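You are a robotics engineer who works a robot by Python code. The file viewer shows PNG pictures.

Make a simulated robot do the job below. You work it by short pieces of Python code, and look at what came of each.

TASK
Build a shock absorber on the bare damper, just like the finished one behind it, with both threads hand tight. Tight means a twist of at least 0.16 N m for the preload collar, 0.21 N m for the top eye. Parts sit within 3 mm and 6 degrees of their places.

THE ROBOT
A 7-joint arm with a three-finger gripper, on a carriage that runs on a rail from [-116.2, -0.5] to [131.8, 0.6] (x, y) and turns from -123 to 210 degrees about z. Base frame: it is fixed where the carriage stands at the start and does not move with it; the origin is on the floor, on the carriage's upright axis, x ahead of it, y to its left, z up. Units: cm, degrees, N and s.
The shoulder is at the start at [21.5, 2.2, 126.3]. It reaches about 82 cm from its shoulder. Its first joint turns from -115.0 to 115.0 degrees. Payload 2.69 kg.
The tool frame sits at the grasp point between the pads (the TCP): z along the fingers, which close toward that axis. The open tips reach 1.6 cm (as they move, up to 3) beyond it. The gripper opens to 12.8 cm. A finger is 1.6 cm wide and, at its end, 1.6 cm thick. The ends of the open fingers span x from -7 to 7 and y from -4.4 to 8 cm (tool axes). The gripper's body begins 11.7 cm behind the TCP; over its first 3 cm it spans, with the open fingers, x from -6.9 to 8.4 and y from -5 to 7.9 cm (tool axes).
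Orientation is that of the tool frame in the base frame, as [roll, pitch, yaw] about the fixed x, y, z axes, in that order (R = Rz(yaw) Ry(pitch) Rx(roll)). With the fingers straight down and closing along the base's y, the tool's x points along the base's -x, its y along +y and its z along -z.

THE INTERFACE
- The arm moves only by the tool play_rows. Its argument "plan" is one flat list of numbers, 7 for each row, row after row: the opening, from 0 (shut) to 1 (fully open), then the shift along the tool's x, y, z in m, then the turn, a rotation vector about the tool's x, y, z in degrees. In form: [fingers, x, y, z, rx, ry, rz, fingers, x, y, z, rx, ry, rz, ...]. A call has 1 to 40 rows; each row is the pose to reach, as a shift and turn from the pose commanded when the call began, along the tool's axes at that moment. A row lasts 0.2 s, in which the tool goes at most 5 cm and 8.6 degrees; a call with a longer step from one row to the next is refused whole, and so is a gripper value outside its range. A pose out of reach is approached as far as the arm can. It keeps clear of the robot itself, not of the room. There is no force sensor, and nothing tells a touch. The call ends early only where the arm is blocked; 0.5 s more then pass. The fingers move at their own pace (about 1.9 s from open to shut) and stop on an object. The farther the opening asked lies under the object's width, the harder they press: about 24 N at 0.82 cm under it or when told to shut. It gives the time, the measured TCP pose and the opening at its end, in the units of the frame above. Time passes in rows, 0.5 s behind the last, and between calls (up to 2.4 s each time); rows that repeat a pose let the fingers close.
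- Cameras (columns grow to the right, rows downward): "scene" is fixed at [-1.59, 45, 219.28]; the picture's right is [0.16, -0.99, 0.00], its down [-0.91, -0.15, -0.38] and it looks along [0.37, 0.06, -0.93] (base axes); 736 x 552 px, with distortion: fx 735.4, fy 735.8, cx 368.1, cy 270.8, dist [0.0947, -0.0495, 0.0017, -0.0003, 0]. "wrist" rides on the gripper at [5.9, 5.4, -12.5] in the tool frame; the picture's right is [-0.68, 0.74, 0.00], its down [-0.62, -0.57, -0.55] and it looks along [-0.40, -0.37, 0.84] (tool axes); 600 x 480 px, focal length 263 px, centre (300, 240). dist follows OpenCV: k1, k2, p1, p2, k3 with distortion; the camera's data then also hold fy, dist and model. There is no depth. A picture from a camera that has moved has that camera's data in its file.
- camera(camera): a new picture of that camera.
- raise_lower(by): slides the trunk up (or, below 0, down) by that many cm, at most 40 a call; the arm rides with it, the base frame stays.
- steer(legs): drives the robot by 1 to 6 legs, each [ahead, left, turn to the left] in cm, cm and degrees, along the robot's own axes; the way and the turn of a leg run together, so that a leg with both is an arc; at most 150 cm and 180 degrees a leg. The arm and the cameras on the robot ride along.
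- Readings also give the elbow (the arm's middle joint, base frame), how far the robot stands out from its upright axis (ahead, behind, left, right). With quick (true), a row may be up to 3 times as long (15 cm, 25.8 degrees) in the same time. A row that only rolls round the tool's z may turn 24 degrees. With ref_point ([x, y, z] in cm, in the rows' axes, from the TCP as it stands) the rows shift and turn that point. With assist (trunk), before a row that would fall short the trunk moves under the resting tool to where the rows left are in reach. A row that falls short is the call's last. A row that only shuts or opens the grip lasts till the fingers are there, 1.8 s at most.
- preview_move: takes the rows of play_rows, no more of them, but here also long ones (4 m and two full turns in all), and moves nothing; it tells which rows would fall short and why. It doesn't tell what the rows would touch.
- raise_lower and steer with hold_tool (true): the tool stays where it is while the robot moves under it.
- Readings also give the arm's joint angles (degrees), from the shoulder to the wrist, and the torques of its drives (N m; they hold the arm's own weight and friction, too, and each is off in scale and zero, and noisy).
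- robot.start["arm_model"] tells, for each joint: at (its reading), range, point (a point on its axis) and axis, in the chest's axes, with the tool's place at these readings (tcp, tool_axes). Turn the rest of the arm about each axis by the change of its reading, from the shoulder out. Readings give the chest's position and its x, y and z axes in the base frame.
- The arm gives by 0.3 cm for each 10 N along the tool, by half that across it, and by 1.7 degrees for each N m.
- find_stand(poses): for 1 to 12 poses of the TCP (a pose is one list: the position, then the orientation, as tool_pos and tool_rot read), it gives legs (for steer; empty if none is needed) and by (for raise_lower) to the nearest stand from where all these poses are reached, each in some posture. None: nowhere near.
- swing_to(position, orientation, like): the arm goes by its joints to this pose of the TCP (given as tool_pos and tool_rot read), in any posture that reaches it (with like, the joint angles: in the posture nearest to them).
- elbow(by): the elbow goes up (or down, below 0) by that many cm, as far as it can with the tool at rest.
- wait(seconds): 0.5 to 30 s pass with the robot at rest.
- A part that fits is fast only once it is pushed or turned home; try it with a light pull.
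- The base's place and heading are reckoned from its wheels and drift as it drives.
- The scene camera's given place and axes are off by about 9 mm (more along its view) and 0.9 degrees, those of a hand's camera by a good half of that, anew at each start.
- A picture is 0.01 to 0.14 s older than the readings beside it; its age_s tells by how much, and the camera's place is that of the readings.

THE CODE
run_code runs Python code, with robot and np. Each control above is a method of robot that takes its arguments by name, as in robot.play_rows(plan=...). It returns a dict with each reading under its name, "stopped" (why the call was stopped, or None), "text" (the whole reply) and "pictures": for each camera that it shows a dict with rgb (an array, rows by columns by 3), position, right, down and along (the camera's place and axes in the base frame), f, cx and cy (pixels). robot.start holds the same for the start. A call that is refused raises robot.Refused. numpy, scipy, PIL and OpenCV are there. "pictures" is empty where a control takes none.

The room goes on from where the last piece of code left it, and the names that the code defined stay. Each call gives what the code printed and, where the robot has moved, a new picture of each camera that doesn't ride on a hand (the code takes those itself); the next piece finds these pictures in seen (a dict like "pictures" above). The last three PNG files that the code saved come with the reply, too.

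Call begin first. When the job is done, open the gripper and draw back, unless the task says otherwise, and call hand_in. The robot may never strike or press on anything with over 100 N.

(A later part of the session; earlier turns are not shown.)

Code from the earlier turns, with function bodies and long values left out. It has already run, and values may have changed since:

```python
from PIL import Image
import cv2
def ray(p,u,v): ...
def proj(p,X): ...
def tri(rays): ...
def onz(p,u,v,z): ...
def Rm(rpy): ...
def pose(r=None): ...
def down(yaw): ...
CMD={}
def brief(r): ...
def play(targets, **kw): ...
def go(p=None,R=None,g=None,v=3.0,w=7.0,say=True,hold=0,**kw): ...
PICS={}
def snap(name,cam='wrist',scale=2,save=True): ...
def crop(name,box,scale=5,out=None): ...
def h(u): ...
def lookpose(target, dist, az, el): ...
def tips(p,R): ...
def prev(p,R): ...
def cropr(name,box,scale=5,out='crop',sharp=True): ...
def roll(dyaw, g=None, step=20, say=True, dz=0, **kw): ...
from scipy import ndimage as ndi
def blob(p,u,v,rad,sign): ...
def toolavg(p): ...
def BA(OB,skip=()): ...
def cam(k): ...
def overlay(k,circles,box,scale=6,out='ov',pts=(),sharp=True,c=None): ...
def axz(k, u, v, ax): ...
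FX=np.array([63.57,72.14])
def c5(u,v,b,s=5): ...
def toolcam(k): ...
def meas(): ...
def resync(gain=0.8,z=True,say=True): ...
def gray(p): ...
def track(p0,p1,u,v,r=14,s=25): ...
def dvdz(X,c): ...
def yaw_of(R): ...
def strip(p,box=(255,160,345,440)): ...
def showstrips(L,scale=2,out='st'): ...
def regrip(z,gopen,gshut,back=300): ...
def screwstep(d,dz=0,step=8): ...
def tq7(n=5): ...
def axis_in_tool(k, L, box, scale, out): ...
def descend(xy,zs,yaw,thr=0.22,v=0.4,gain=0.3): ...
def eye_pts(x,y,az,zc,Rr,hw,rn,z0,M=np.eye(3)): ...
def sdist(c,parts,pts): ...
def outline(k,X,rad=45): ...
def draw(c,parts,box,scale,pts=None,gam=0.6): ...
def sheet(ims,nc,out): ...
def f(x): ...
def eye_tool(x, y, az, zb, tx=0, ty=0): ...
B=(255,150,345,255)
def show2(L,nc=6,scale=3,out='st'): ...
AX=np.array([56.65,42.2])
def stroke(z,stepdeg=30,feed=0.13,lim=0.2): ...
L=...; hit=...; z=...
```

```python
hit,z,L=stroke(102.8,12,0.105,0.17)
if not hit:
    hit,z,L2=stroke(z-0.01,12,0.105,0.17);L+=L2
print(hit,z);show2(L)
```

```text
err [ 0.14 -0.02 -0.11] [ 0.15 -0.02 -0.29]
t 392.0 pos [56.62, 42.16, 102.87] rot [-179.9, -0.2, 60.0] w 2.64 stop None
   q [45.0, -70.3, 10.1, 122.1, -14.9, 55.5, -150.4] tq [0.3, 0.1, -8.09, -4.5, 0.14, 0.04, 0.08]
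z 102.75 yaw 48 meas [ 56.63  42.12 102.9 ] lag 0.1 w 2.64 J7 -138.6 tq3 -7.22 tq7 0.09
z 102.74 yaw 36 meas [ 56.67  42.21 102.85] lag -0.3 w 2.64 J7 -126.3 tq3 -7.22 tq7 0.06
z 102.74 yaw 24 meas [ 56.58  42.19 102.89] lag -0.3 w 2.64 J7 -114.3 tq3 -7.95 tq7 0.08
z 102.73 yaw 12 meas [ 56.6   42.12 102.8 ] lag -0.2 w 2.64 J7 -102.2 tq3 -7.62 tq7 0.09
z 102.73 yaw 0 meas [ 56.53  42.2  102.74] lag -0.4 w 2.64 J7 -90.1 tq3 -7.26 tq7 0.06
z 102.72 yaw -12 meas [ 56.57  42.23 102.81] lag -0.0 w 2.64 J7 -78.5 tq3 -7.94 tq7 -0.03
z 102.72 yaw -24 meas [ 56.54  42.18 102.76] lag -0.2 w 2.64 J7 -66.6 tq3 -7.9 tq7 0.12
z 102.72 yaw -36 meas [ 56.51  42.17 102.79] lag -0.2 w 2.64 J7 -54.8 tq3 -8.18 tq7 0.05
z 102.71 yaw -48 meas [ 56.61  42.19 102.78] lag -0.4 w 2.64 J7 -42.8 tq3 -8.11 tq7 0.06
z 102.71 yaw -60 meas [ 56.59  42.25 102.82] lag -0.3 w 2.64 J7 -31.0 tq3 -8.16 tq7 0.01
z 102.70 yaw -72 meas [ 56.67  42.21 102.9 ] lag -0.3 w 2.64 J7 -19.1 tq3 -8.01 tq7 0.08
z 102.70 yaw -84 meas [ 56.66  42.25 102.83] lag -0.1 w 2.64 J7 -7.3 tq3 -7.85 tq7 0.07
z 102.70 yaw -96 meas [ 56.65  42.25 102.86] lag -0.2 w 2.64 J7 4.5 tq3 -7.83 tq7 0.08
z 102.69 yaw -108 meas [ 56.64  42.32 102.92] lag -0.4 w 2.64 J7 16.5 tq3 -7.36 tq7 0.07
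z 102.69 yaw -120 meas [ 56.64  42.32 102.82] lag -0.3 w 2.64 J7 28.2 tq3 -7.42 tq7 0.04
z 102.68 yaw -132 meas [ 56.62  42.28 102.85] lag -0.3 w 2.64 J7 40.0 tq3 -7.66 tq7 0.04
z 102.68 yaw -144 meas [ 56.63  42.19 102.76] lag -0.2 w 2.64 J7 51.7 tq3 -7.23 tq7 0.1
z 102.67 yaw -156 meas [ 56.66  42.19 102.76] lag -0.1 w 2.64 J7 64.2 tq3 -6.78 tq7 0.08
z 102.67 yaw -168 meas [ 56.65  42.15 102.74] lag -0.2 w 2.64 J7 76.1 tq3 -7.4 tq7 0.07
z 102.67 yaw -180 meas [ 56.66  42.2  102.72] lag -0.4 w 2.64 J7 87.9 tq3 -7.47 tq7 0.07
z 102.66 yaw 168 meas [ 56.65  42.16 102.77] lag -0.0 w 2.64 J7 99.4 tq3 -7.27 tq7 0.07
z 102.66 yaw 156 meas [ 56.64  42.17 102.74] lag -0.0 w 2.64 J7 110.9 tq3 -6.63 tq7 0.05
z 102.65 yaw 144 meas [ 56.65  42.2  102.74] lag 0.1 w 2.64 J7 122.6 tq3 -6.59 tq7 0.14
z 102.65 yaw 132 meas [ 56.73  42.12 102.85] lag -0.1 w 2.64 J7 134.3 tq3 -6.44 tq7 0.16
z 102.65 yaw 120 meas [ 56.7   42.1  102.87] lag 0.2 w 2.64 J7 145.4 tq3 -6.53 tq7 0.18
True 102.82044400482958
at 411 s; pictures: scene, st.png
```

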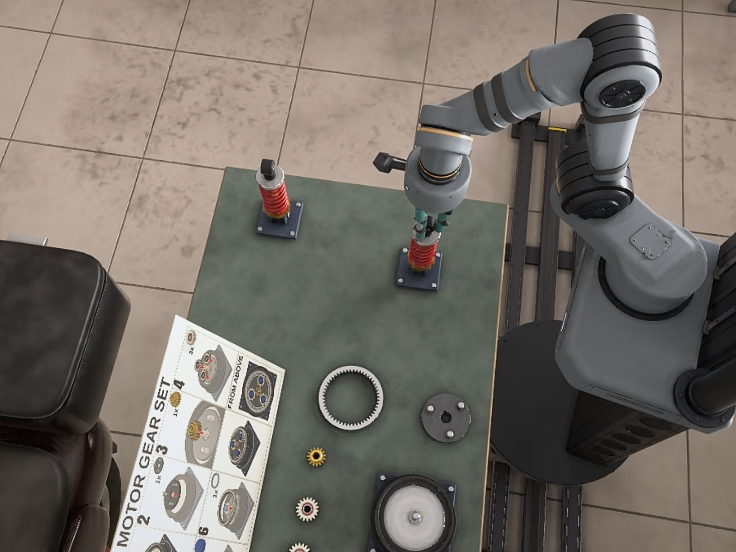

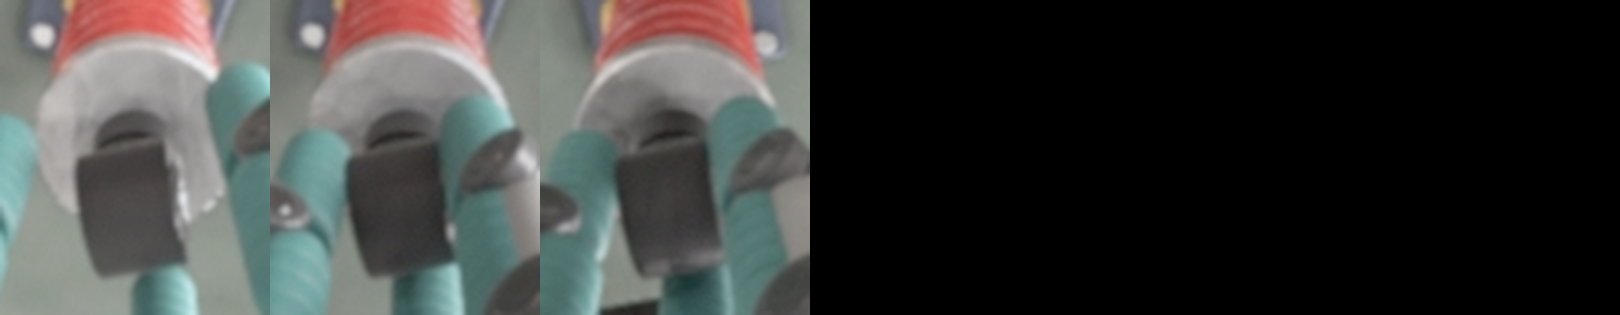

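```python
print(tq7(4))
regrip(102.78,0.36,0.0,180);print(tq7(4))
L=[strip(PICS['open'],B),strip(snap('t',save=False),B)]
for i in range(10):
    r=screwstep(-5,step=2.5);v=tq7(3);print('   ',v,np.mean(v+[r['joint torques'][6]]).round(2));L.append(strip(PICS['t'],B))
    if r['stopped'] or np.mean(v+[r['joint torques'][6]])>0.36:break
show2(L)
```

```text
[0.15, 0.13, 0.04, 0.14]
err [-0.1  -0.    0.14] [ 0.22  0.15 -0.11]
t 419.6 pos [56.67, 42.27, 102.76] rot [180.0, -0.2, -60.0] w 2.63 stop None
   q [41.0, -65.1, 8.8, 124.2, -14.6, 55.1, -31.7] tq [0.89, 0.31, -7.24, -3.66, 0.0, 0.78, 0.0]
[0.01, 0.02, 0.0, 0.03]
z 102.78 yaw -65 meas [ 56.63  42.25 102.78] lag 0.4 w 2.63 J7 -27.2 tq3 -7.68 tq7 0.19
    [0.17, 0.15, 0.12] 0.16
z 102.78 yaw -70 meas [ 56.63  42.26 102.8 ] lag 0.2 w 2.63 J7 -22.2 tq3 -7.26 tq7 0.27
    [0.17, 0.13, 0.14] 0.18
z 102.78 yaw -75 meas [ 56.64  42.23 102.75] lag 0.3 w 2.63 J7 -17.4 tq3 -7.12 tq7 0.27
    [0.19, 0.19, 0.14] 0.2
z 102.78 yaw -80 meas [ 56.7   42.28 102.94] lag 0.3 w 2.63 J7 -11.8 tq3 -7.6 tq7 0.2
    [0.05, 0.1, 0.12] 0.12
z 102.78 yaw -85 meas [ 56.74  42.31 102.83] lag 0.6 w 2.63 J7 -7.3 tq3 -7.88 tq7 0.27
    [0.16, 0.21, 0.15] 0.2
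z 102.78 yaw -90 meas [ 56.63  42.27 102.87] lag 0.5 w 2.63 J7 -1.7 tq3 -7.61 tq7 0.25
    [0.25, 0.18, 0.12] 0.2
z 102.78 yaw -95 meas [ 56.72  42.29 102.9 ] lag 0.6 w 2.63 J7 3.1 tq3 -7.56 tq7 0.29
    [0.29, 0.2, 0.18] 0.24
z 102.78 yaw -100 meas [ 56.75  42.25 102.82] lag 0.5 w 2.63 J7 8.1 tq3 -7.16 tq7 0.31
    [0.24, 0.15, 0.14] 0.21
z 102.78 yaw -105 meas [ 56.78  42.23 102.8 ] lag 0.4 w 2.63 J7 13.1 tq3 -7.21 tq7 0.31
    [0.24, 0.22, 0.15] 0.23
z 102.78 yaw -110 meas [ 56.78  42.28 102.79] lag 0.4 w 2.63 J7 18.1 tq3 -7.58 tq7 0.36
    [0.28, 0.15, 0.15] 0.24
at 444 s; pictures: scene, st.png
```

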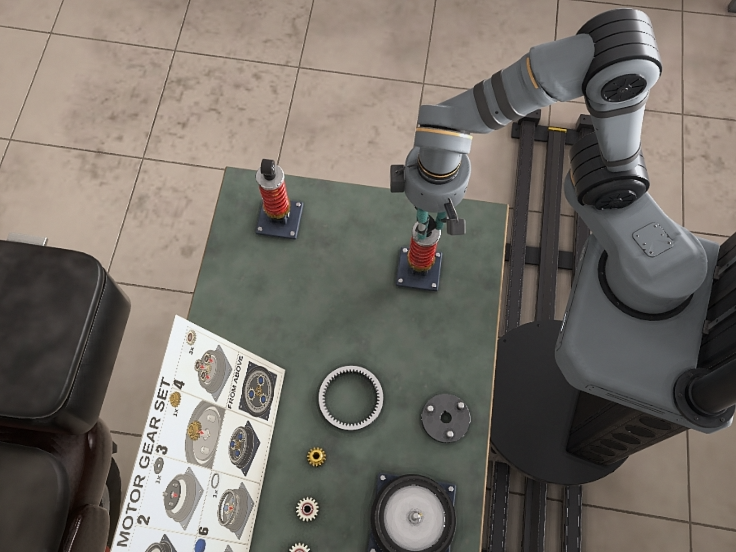

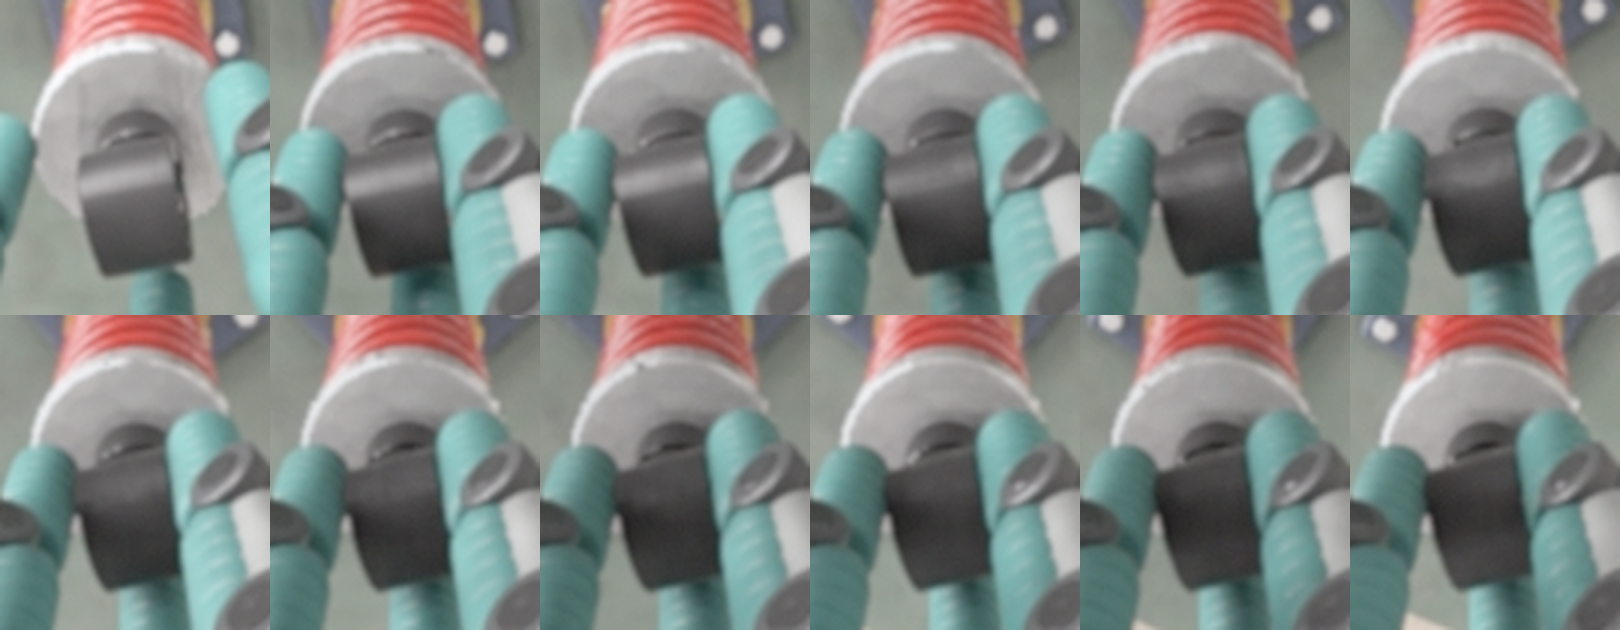

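```python
L=[strip(snap('t',save=False),B)];vs=[]
for i in range(5):
    r=screwstep(-4,step=2);vs.append(r['joint torques'][6]);L.append(strip(PICS['t'],B))
    if r['stopped'] or (len(vs)>1 and np.mean(vs[-2:])>0.385):break
go(g=0.36,hold=2);print(tq7(3));L.append(strip(snap('q0',save=False),B))
show2(L,4,4)
```

```text
z 102.78 yaw -114 meas [ 56.79  42.23 102.87] lag 0.5 w 2.63 J7 21.9 tq3 -7.7 tq7 0.38
z 102.78 yaw -118 meas [ 56.76  42.2  102.79] lag 0.3 w 2.63 J7 25.9 tq3 -7.31 tq7 0.39
z 102.78 yaw -122 meas [ 56.71  42.22 102.73] lag 0.5 w 2.65 J7 29.6 tq3 -7.58 tq7 0.38
z 102.78 yaw -126 meas [ 56.74  42.19 102.78] lag 0.6 w 2.65 J7 33.5 tq3 -7.47 tq7 0.4
t 447.7 pos [56.72, 42.16, 102.81] rot [-179.9, 0.0, -125.8] w 4.57 stop None
   q [39.9, -63.8, 8.0, 125.2, -14.4, 54.6, 34.2] tq [0.69, 0.16, -7.3, -4.8, 0.04, 0.11, 0.01]
[0.04, 0.04, 0.0]
at 449 s; pictures: scene, st.png
```

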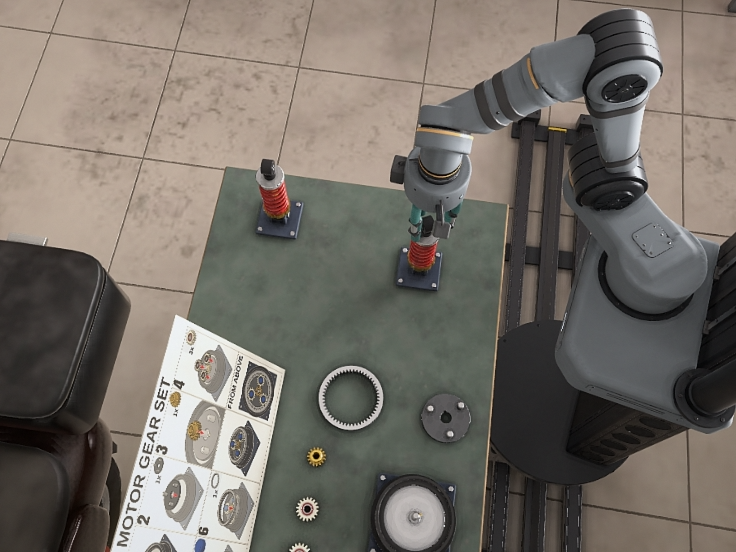

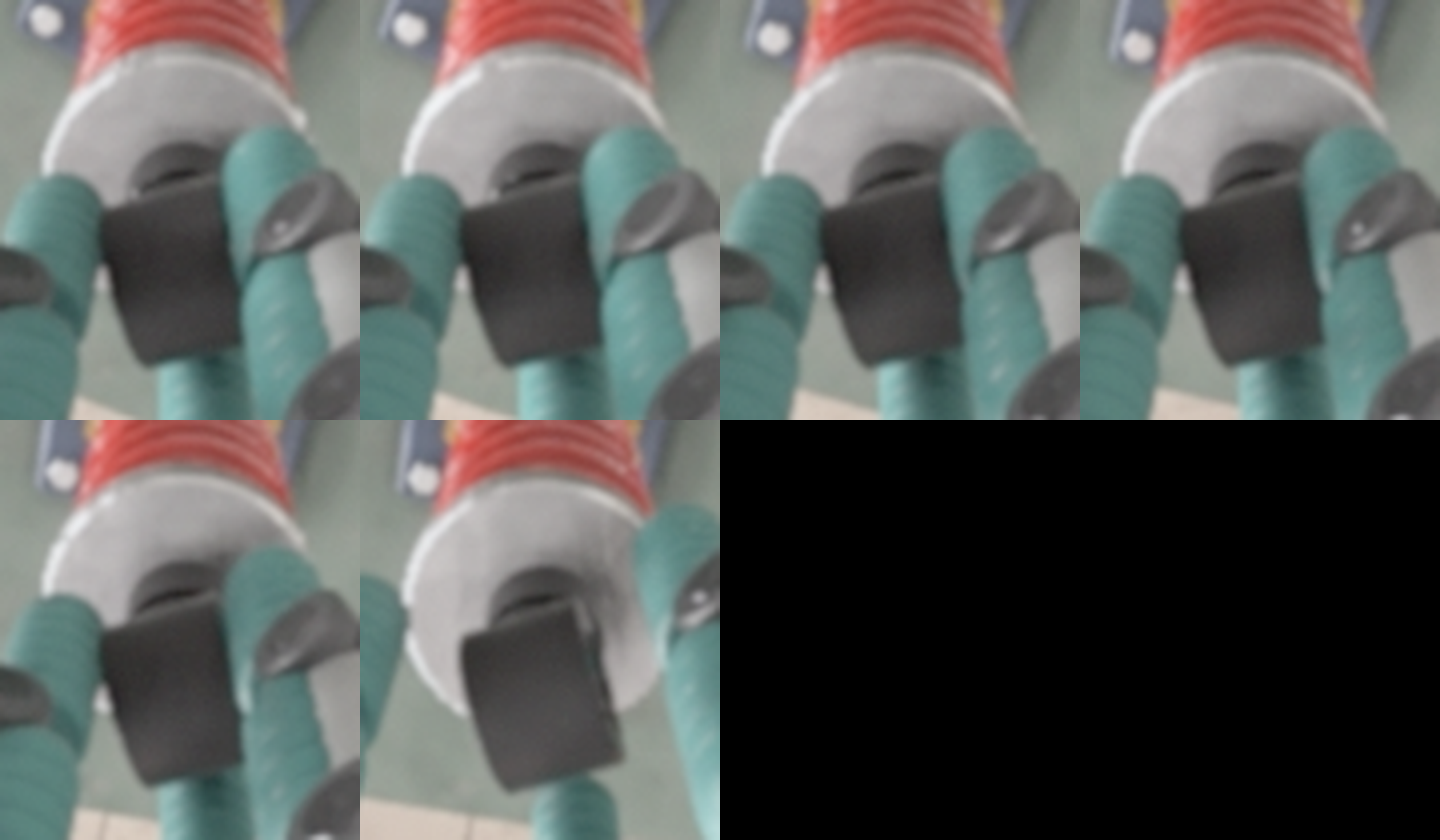

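```python
go([*AX,106],v=1,say=False);go([*AX,111]);go([47,55,111],down(-170),g=1.0)
p4,R4=lookpose([*AX,92],30,-55,20);print(tips(p4,R4));print(prev(p4+[0,0,8],R4),prev(p4,R4))
```

```text
t 451.2 pos [56.67, 42.46, 111.05] rot [-180.0, 0.1, -125.7] w 4.57 stop None
   q [37.4, -60.4, 0.0, 113.1, -22.3, 78.9, 25.4] tq [0.26, 0.59, -6.35, -5.72, -0.06, 0.16, 0.0]
t 453.1 pos [46.84, 55.22, 110.86] rot [-179.8, 0.0, -170.3] w 12.81 stop None
   q [16.7, -44.7, 20.7, 85.1, -26.0, 88.7, 71.3] tq [0.93, -0.38, -11.08, -5.71, 0.08, 0.02, 0.09]
[[ 51.2  59.7  92.8]
 [ 42.1  50.6  94.4]
 [ 53.7  49.4 100.2]
 [ 40.5  65.3 102.3]]
every row is in reach every row is in reach
at 453 s; pictures: scene
```

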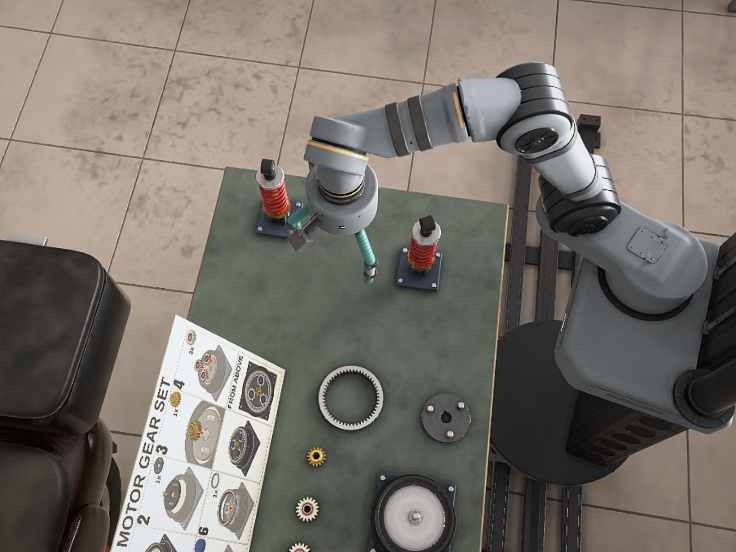

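```python
go(p4+[0,0,9],R4);go(p4,R4,v=2,hold=1);snap('z1',save=False)
def rings(A):return [(*A,97.87,2.58),(*A,97.1,2.58),(*A,86.85,2.68),(*A,85.45,2.68),(*A,92.4,1.36),(*A,102.3,0.3)]
a=overlay('z1',rings(AX),(255,150,345,350),6,'ov1').rotate(180);b=overlay('c2',rings(FX),(250,140,340,340),6,'ov1').rotate(180)
sheet([a,b],2,'ov1')
```

```text
t 454.9 pos [48.44, 53.96, 106.08] rot [-153.3, 26.2, 173.6] w 12.81 stop None
   q [-8.2, -17.9, 50.1, 56.9, -64.4, 137.6, 65.6] tq [1.11, -0.11, -15.04, -4.34, -0.44, 0.3, 0.04]
t 456.3 pos [48.51, 53.92, 96.99] rot [-153.0, 26.5, 173.8] w 12.81 stop None
   q [0.1, -28.6, 59.5, 59.9, -50.7, 118.7, 82.2] tq [1.18, -0.14, -15.65, -3.95, -0.23, 0.62, 0.07]
at 456 s; pictures: scene, ov1.png
```

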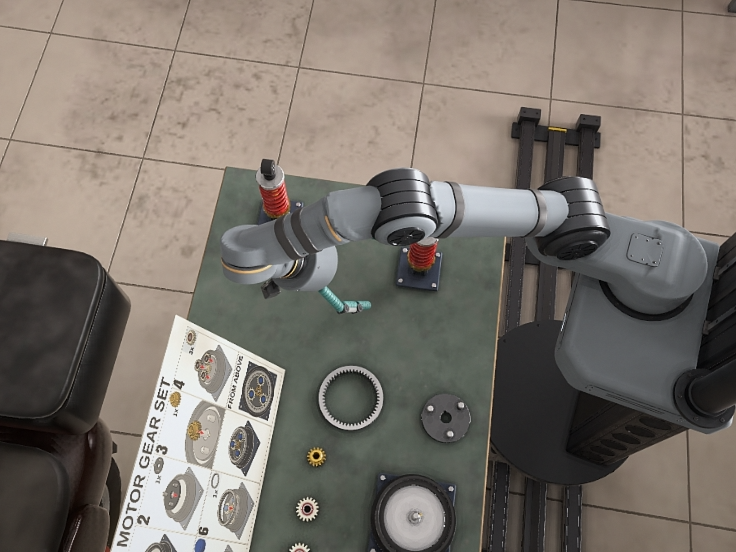

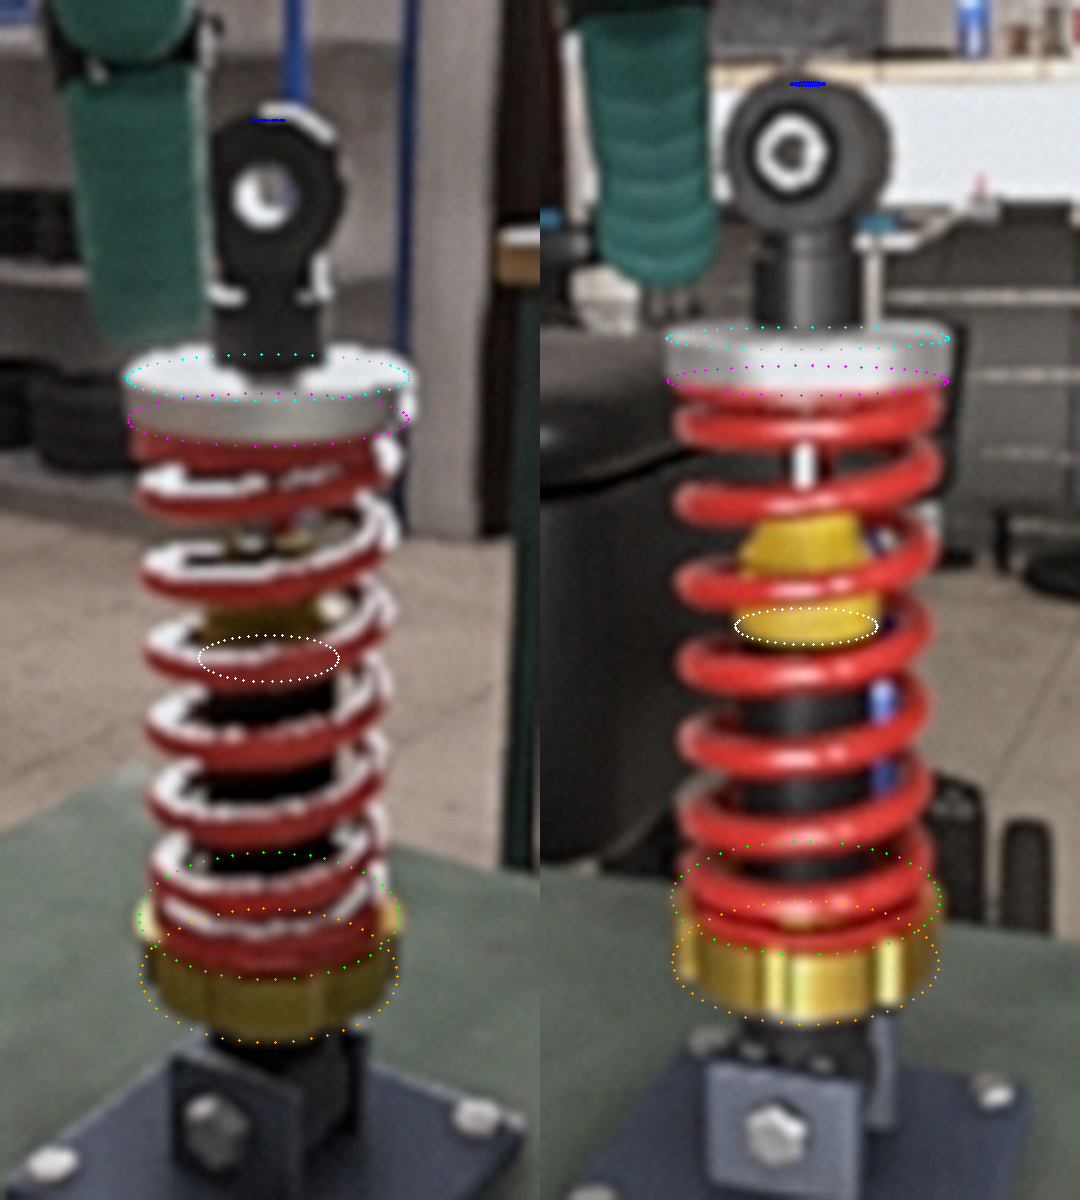

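```python
go(p4+[-1,1,10],R4,say=False);go([50,52,112],down(-150));resync(0.6)
def dark_outline(k,X,rad=40,thr=None):
    c=cam(k);u,v=proj(c,X)[0].round().astype(int);x0,y0=max(0,u-rad),max(0,v-rad)
    im=c['rgb'][y0:v+rad,x0:u+rad].astype(np.float32).mean(2);im=cv2.GaussianBlur(cv2.resize(im,None,fx=4,fy=4,interpolation=cv2.INTER_CUBIC),(0,0),2)
    m=im<thr;lab,n=ndi.label(m);l=lab[(v-y0)*4,(u-x0)*4]
    m=ndi.binary_fill_holes(lab==l).astype(np.uint8);cn=max(cv2.findContours(m,0,1)[0],key=len)[::6,0]
    return (cn+0.5)/4-0.5+[x0,y0]
ims=[]
for az in [116,122,128]:
    ims.append(draw(cam('q0'),eye_pts(*AX,np.radians(az),101.1,1.3,.92,.96,97.95),(265,175,335,255),7))
for az in [84,90,96]:
    c=cam('d0');u,v=proj(c,[*FX,100.5])[0].round().astype(int)
    ims.append(draw(c,eye_pts(*FX,np.radians(az),101.1,1.3,.92,.96,97.95),(u-35,v-40,u+35,v+40),7))
sheet(ims,3,'m')
Image.fromarray(snap('zs','scene',save=False)['rgb']).crop((240,145,460,300)).resize((1320,930),Image.LANCZOS).save('s.png')
```

```text
t 459.6 pos [50.06, 52.05, 112.07] rot [-180.0, 0.2, -150.2] w 12.81 stop None
   q [21.0, -47.2, 14.3, 92.2, -25.8, 87.4, 49.9] tq [-0.09, 0.58, -9.61, -5.91, -0.07, 0.15, 0.02]
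err [0.06 0.03 0.05] [ 0.06 -0.22 -0.21]
at 460 s; pictures: scene, m.png, s.png
```

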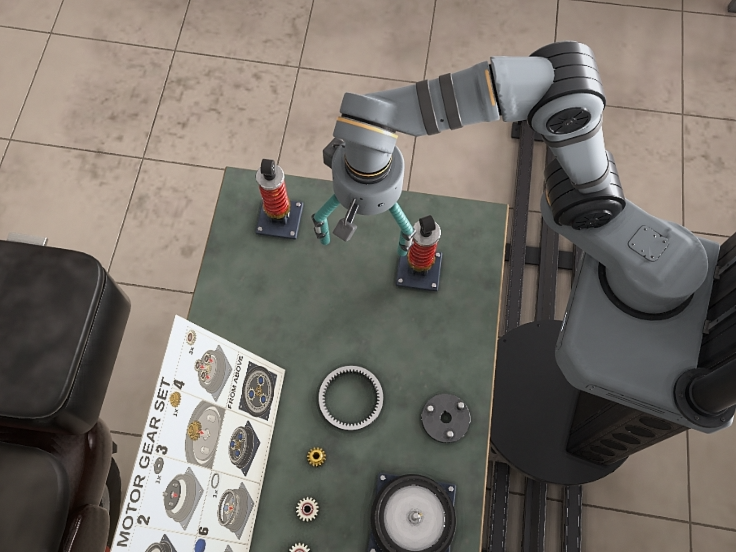

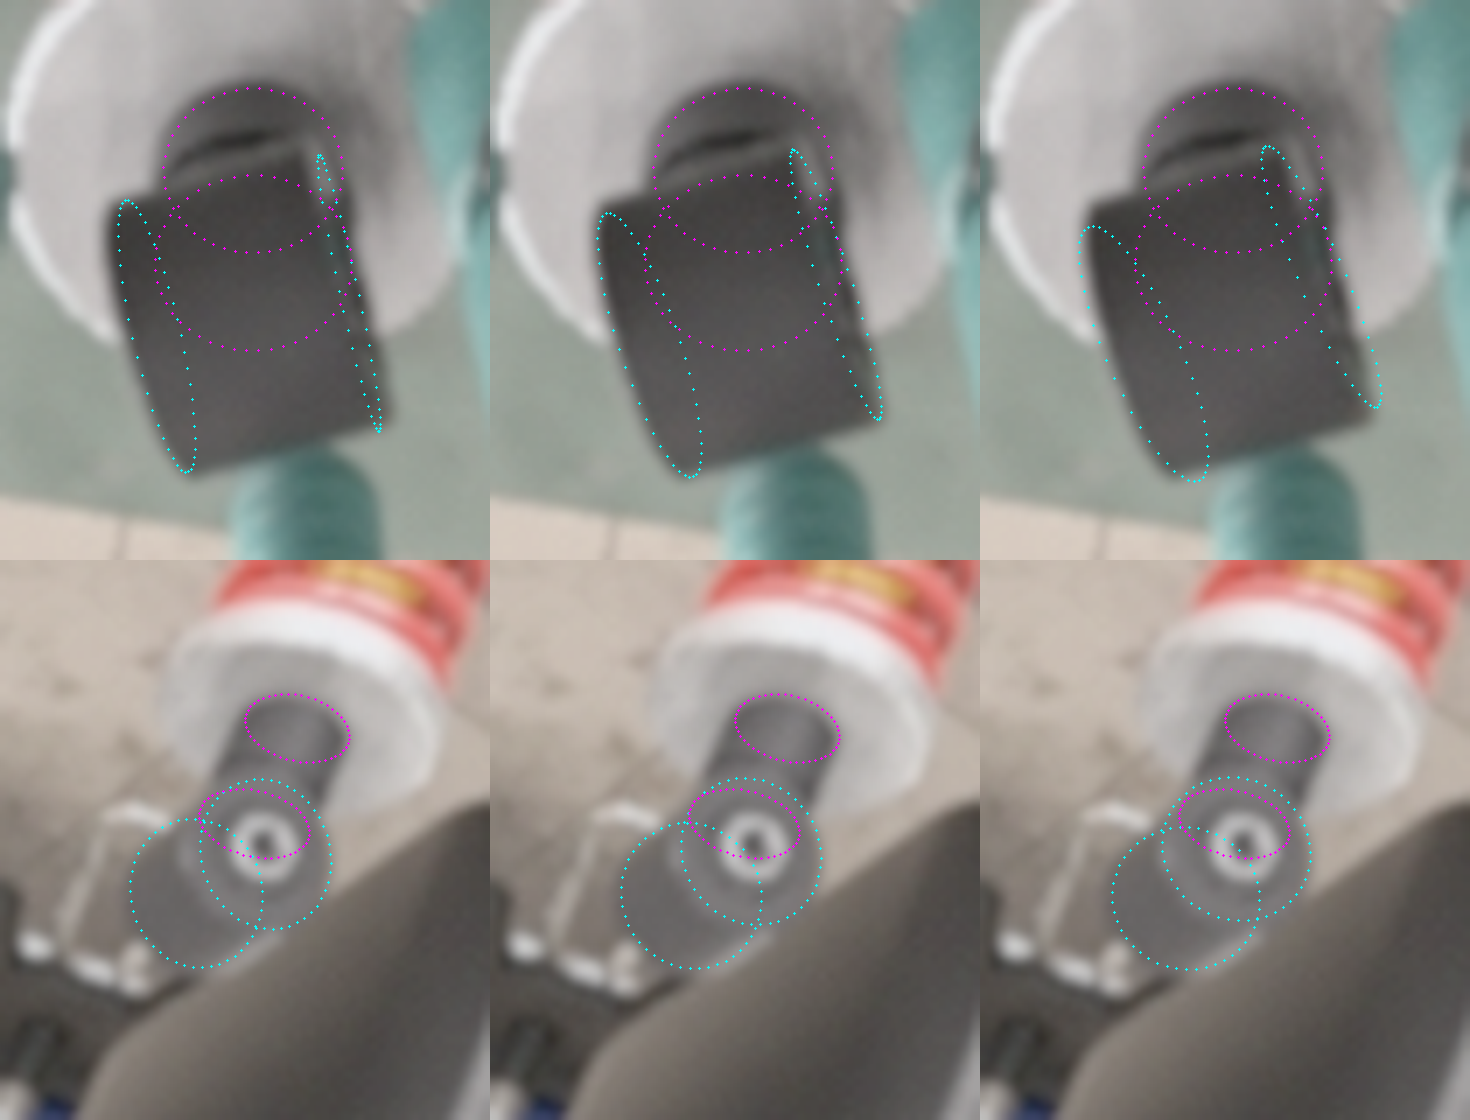

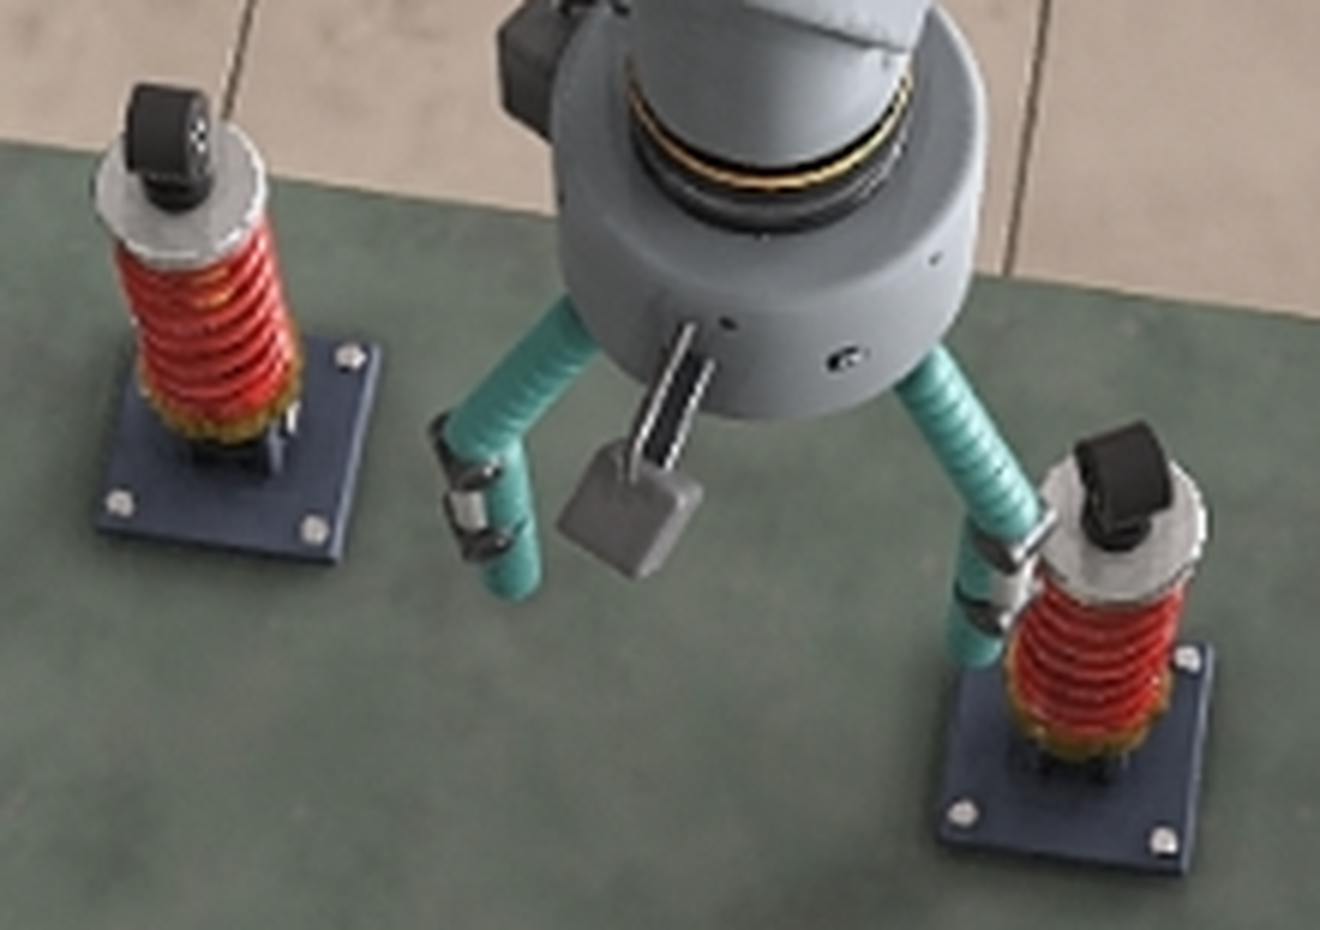

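```python
go([*AX,111],down(-120.5),g=0.38);resync(0.7);go([*AX,106.5],down(-120.5),v=1.5,hold=1,say=False);resync(0.5)
descend(AX,[104.5,103.5,102.75],-120.5,v=0.6)
L=[strip(snap('t',save=False),B)]
go(g=0.0,hold=4)
for i in range(7):
    r=screwstep(-4,step=2);L.append(strip(PICS['t'],B))
    if r['stopped'] or r['joint torques'][6]>0.52:break
go(g=0.36,hold=2);L.append(strip(snap('q1',save=False),B));show2(L,5,3)
y=yaw_of(CMD['R']);a0=y+240
sheet([draw(cam('q1'),eye_pts(*AX,np.radians(az),101.1,1.3,.92,.96,97.95),(265,175,335,255),7) for az in [a0,a0+5,a0+10]],3,'m');print(a0)
```

```text
t 461.2 pos [56.52, 42.17, 110.87] rot [-179.9, -0.2, -120.3] w 4.88 stop None
   q [34.6, -57.0, -1.1, 114.8, -22.3, 78.6, 19.6] tq [0.27, 0.68, -6.16, -5.85, -0.08, 0.22, 0.07]
err [-0.17  0.01  0.01] [-0.14 -0.04  0.15]
err [-0.05  0.07 -0.01] [-0.31 -0.05 -0.04]
z 104.50 meas [ 56.74  42.1  104.51] dz 0.01 w 4.88 tq [-7.16, -4.77, 0.06, 0.07]
z 103.50 meas [ 56.69  42.2  103.49] dz -0.01 w 4.88 tq [-6.98, -4.43, 0.1, 0.04]
z 102.75 meas [ 56.68  42.21 102.77] dz 0.02 w 4.88 tq [-6.62, -4.41, 0.11, 0.02]
t 467.0 pos [56.71, 42.24, 102.73] rot [179.7, 0.3, -120.6] w 2.63 stop None
   q [35.7, -58.2, 6.3, 128.1, -14.0, 52.9, 28.1] tq [1.33, 0.53, -6.55, -4.02, -0.34, 0.41, 0.07]
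z 102.75 yaw -125 meas [ 56.73  42.26 102.77] lag 0.4 w 2.63 J7 31.5 tq3 -7.2 tq7 0.19
z 102.75 yaw -128 meas [ 56.75  42.2  102.74] lag 0.7 w 2.69 J7 35.0 tq3 -7.3 tq7 0.41
z 102.75 yaw -132 meas [ 56.82  42.18 102.72] lag 0.6 w 2.69 J7 38.8 tq3 -7.34 tq7 0.41
z 102.75 yaw -136 meas [ 56.82  42.19 102.69] lag 0.6 w 2.69 J7 42.7 tq3 -7.32 tq7 0.4
z 102.75 yaw -140 meas [ 56.72  42.14 102.72] lag 0.7 w 2.69 J7 46.5 tq3 -7.4 tq7 0.43
z 102.75 yaw -145 meas [ 56.76  42.17 102.67] lag 0.9 w 2.69 J7 50.2 tq3 -7.83 tq7 0.43
z 102.75 yaw -148 meas [ 56.68  42.11 102.77] lag 0.5 w 2.69 J7 54.3 tq3 -7.36 tq7 0.46
t 472.9 pos [56.79, 42.12, 102.57] rot [-179.9, -0.2, -148.4] w 4.6 stop None
   q [32.8, -54.0, 5.5, 129.2, -13.7, 53.0, 54.5] tq [0.51, 0.18, -6.95, -4.76, 0.03, 0.1, 0.03]
91.5
at 473 s; pictures: scene, st.png, m.png
```

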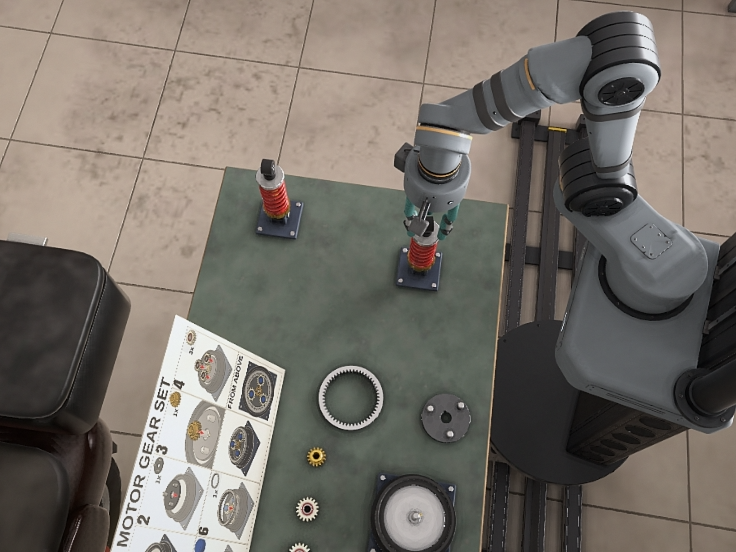

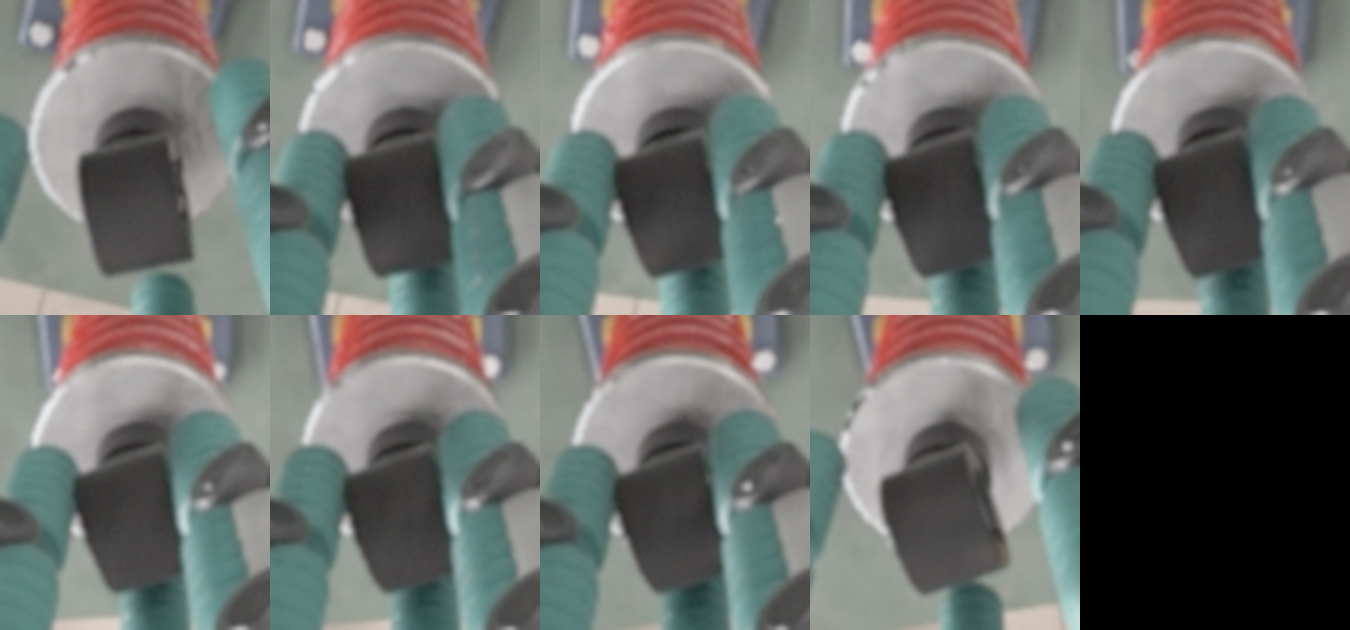

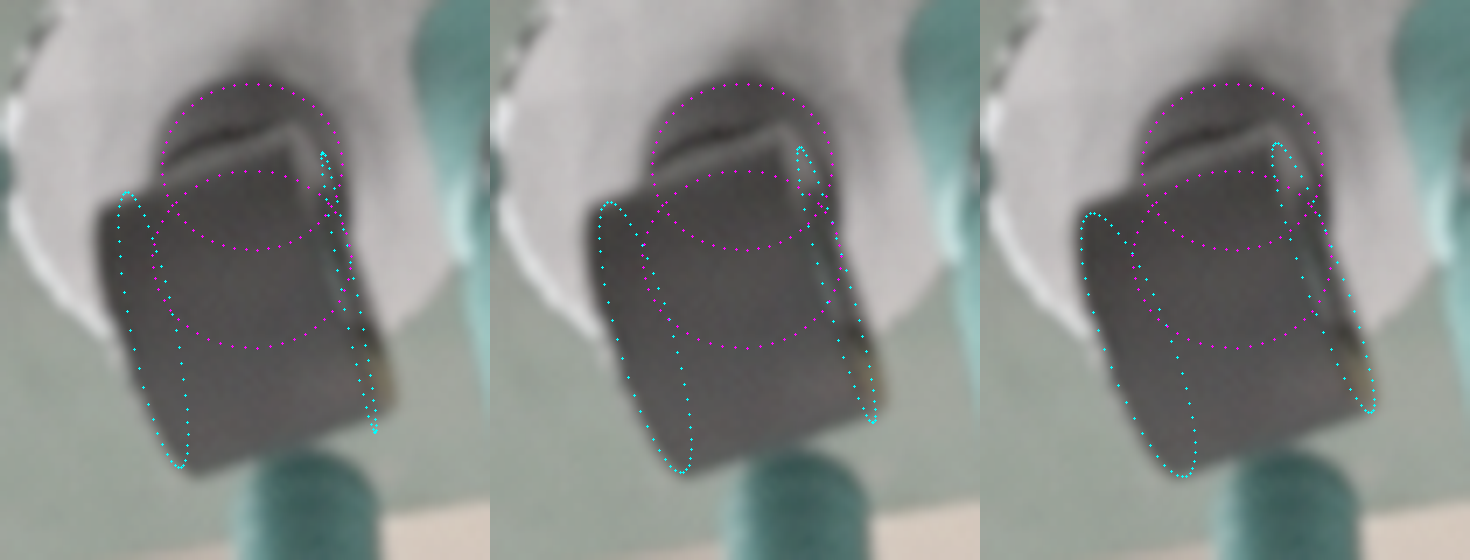

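```python
resync(0.5);go([*AX,102.7],down(-138.5),hold=1,say=False)
go(g=0.0,hold=4)
for i in range(5):
    r=screwstep(-4,step=2)
    if r['stopped'] or r['joint torques'][6]>0.53:break
go(g=0.36,hold=2);snap('q2',save=False)
sheet([draw(cam('q2'),eye_pts(*AX,np.radians(az),101.1,1.3,.92,.96,97.95),(265,175,335,255),7) for az in [86,90,94]],3,'m')
```

```text
err [ 0.09 -0.03 -0.01] [-0.16  0.12  0.08]
t 475.5 pos [56.69, 42.16, 102.58] rot [179.9, 0.2, -138.6] w 2.64 stop None
   q [33.3, -55.2, 5.5, 129.3, -13.9, 52.4, 45.7] tq [0.51, 0.25, -6.86, -4.98, -0.09, -0.11, -0.06]
z 102.70 yaw -143 meas [ 56.74  42.24 102.7 ] lag 0.4 w 2.64 J7 49.0 tq3 -7.19 tq7 0.28
z 102.70 yaw -147 meas [ 56.74  42.13 102.65] lag 0.6 w 2.68 J7 52.8 tq3 -7.28 tq7 0.43
z 102.70 yaw -151 meas [ 56.69  42.1  102.66] lag 0.8 w 2.68 J7 56.6 tq3 -7.11 tq7 0.46
z 102.70 yaw -154 meas [ 56.69  42.05 102.7 ] lag 0.7 w 2.68 J7 60.6 tq3 -7.25 tq7 0.47
z 102.70 yaw -158 meas [ 56.71  42.12 102.69] lag 0.9 w 2.68 J7 64.2 tq3 -6.96 tq7 0.46
t 479.9 pos [56.76, 42.34, 102.67] rot [179.7, 0.2, -158.6] w 4.62 stop None
   q [31.0, -52.1, 4.6, 130.5, -14.0, 52.0, 65.2] tq [0.69, 0.05, -6.72, -4.49, 0.02, 0.06, 0.05]
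at 480 s; pictures: scene, m.png
```

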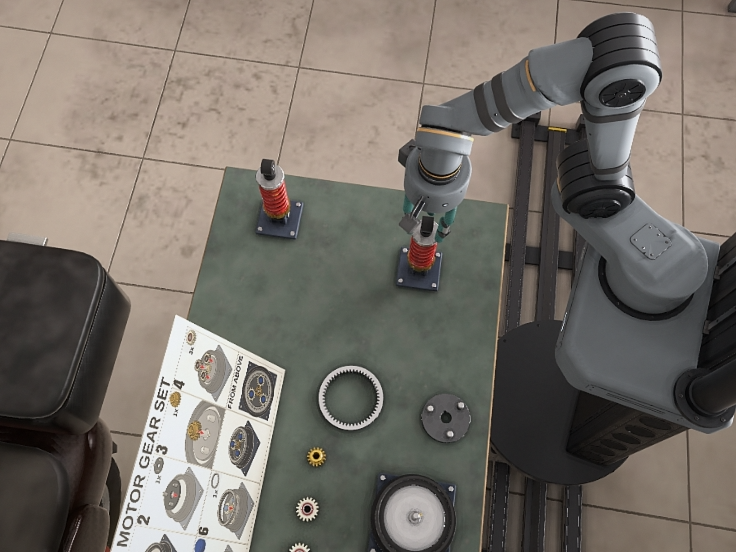

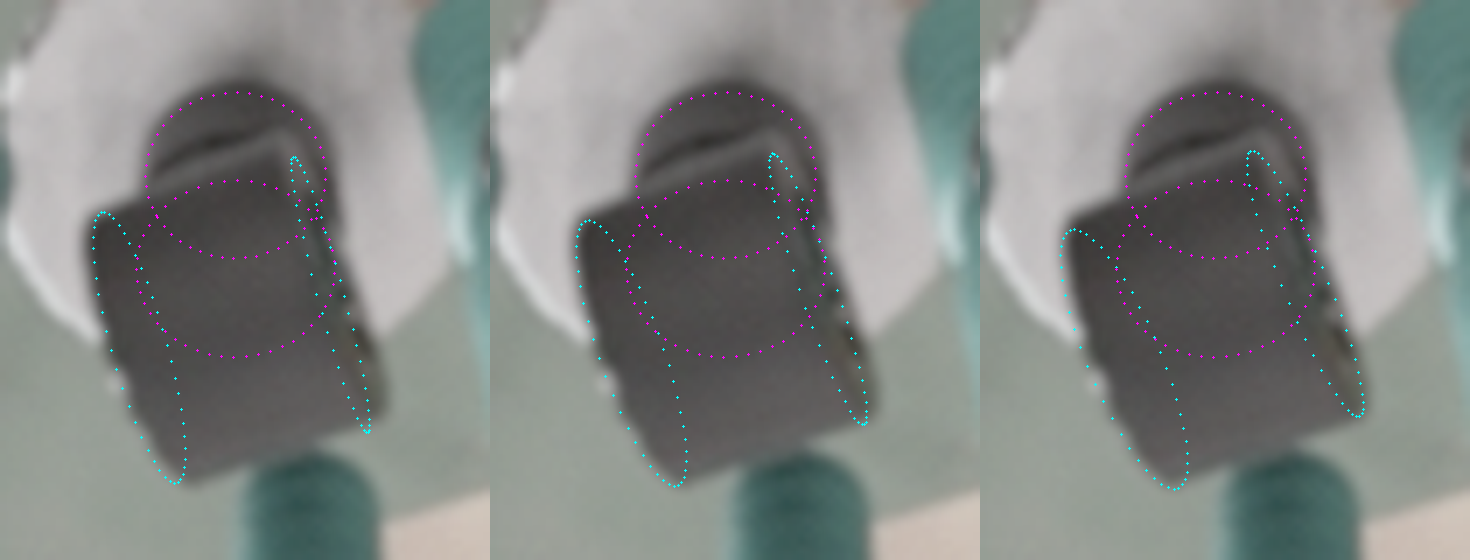

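```python
go([*AX,107],v=1,say=False);go([*AX,113],say=False);go([62,40,120],down(-100),g=1.0,hold=3)
snap('fin_w')
Image.fromarray(snap('zs','scene',save=False)['rgb']).crop((230,140,490,340)).resize((1300,1000),Image.LANCZOS).save('s.png')
```

```text
t 484.8 pos [62.03, 39.87, 119.98] rot [179.9, 0.1, -100.1] w 12.76 stop None
   q [42.7, -56.3, -4.7, 96.6, -33.9, 106.7, -21.2] tq [0.03, 0.29, -5.3, -5.79, 0.02, 0.15, 0.08]
at 485 s; pictures: scene, fin_w.png, s.png
```

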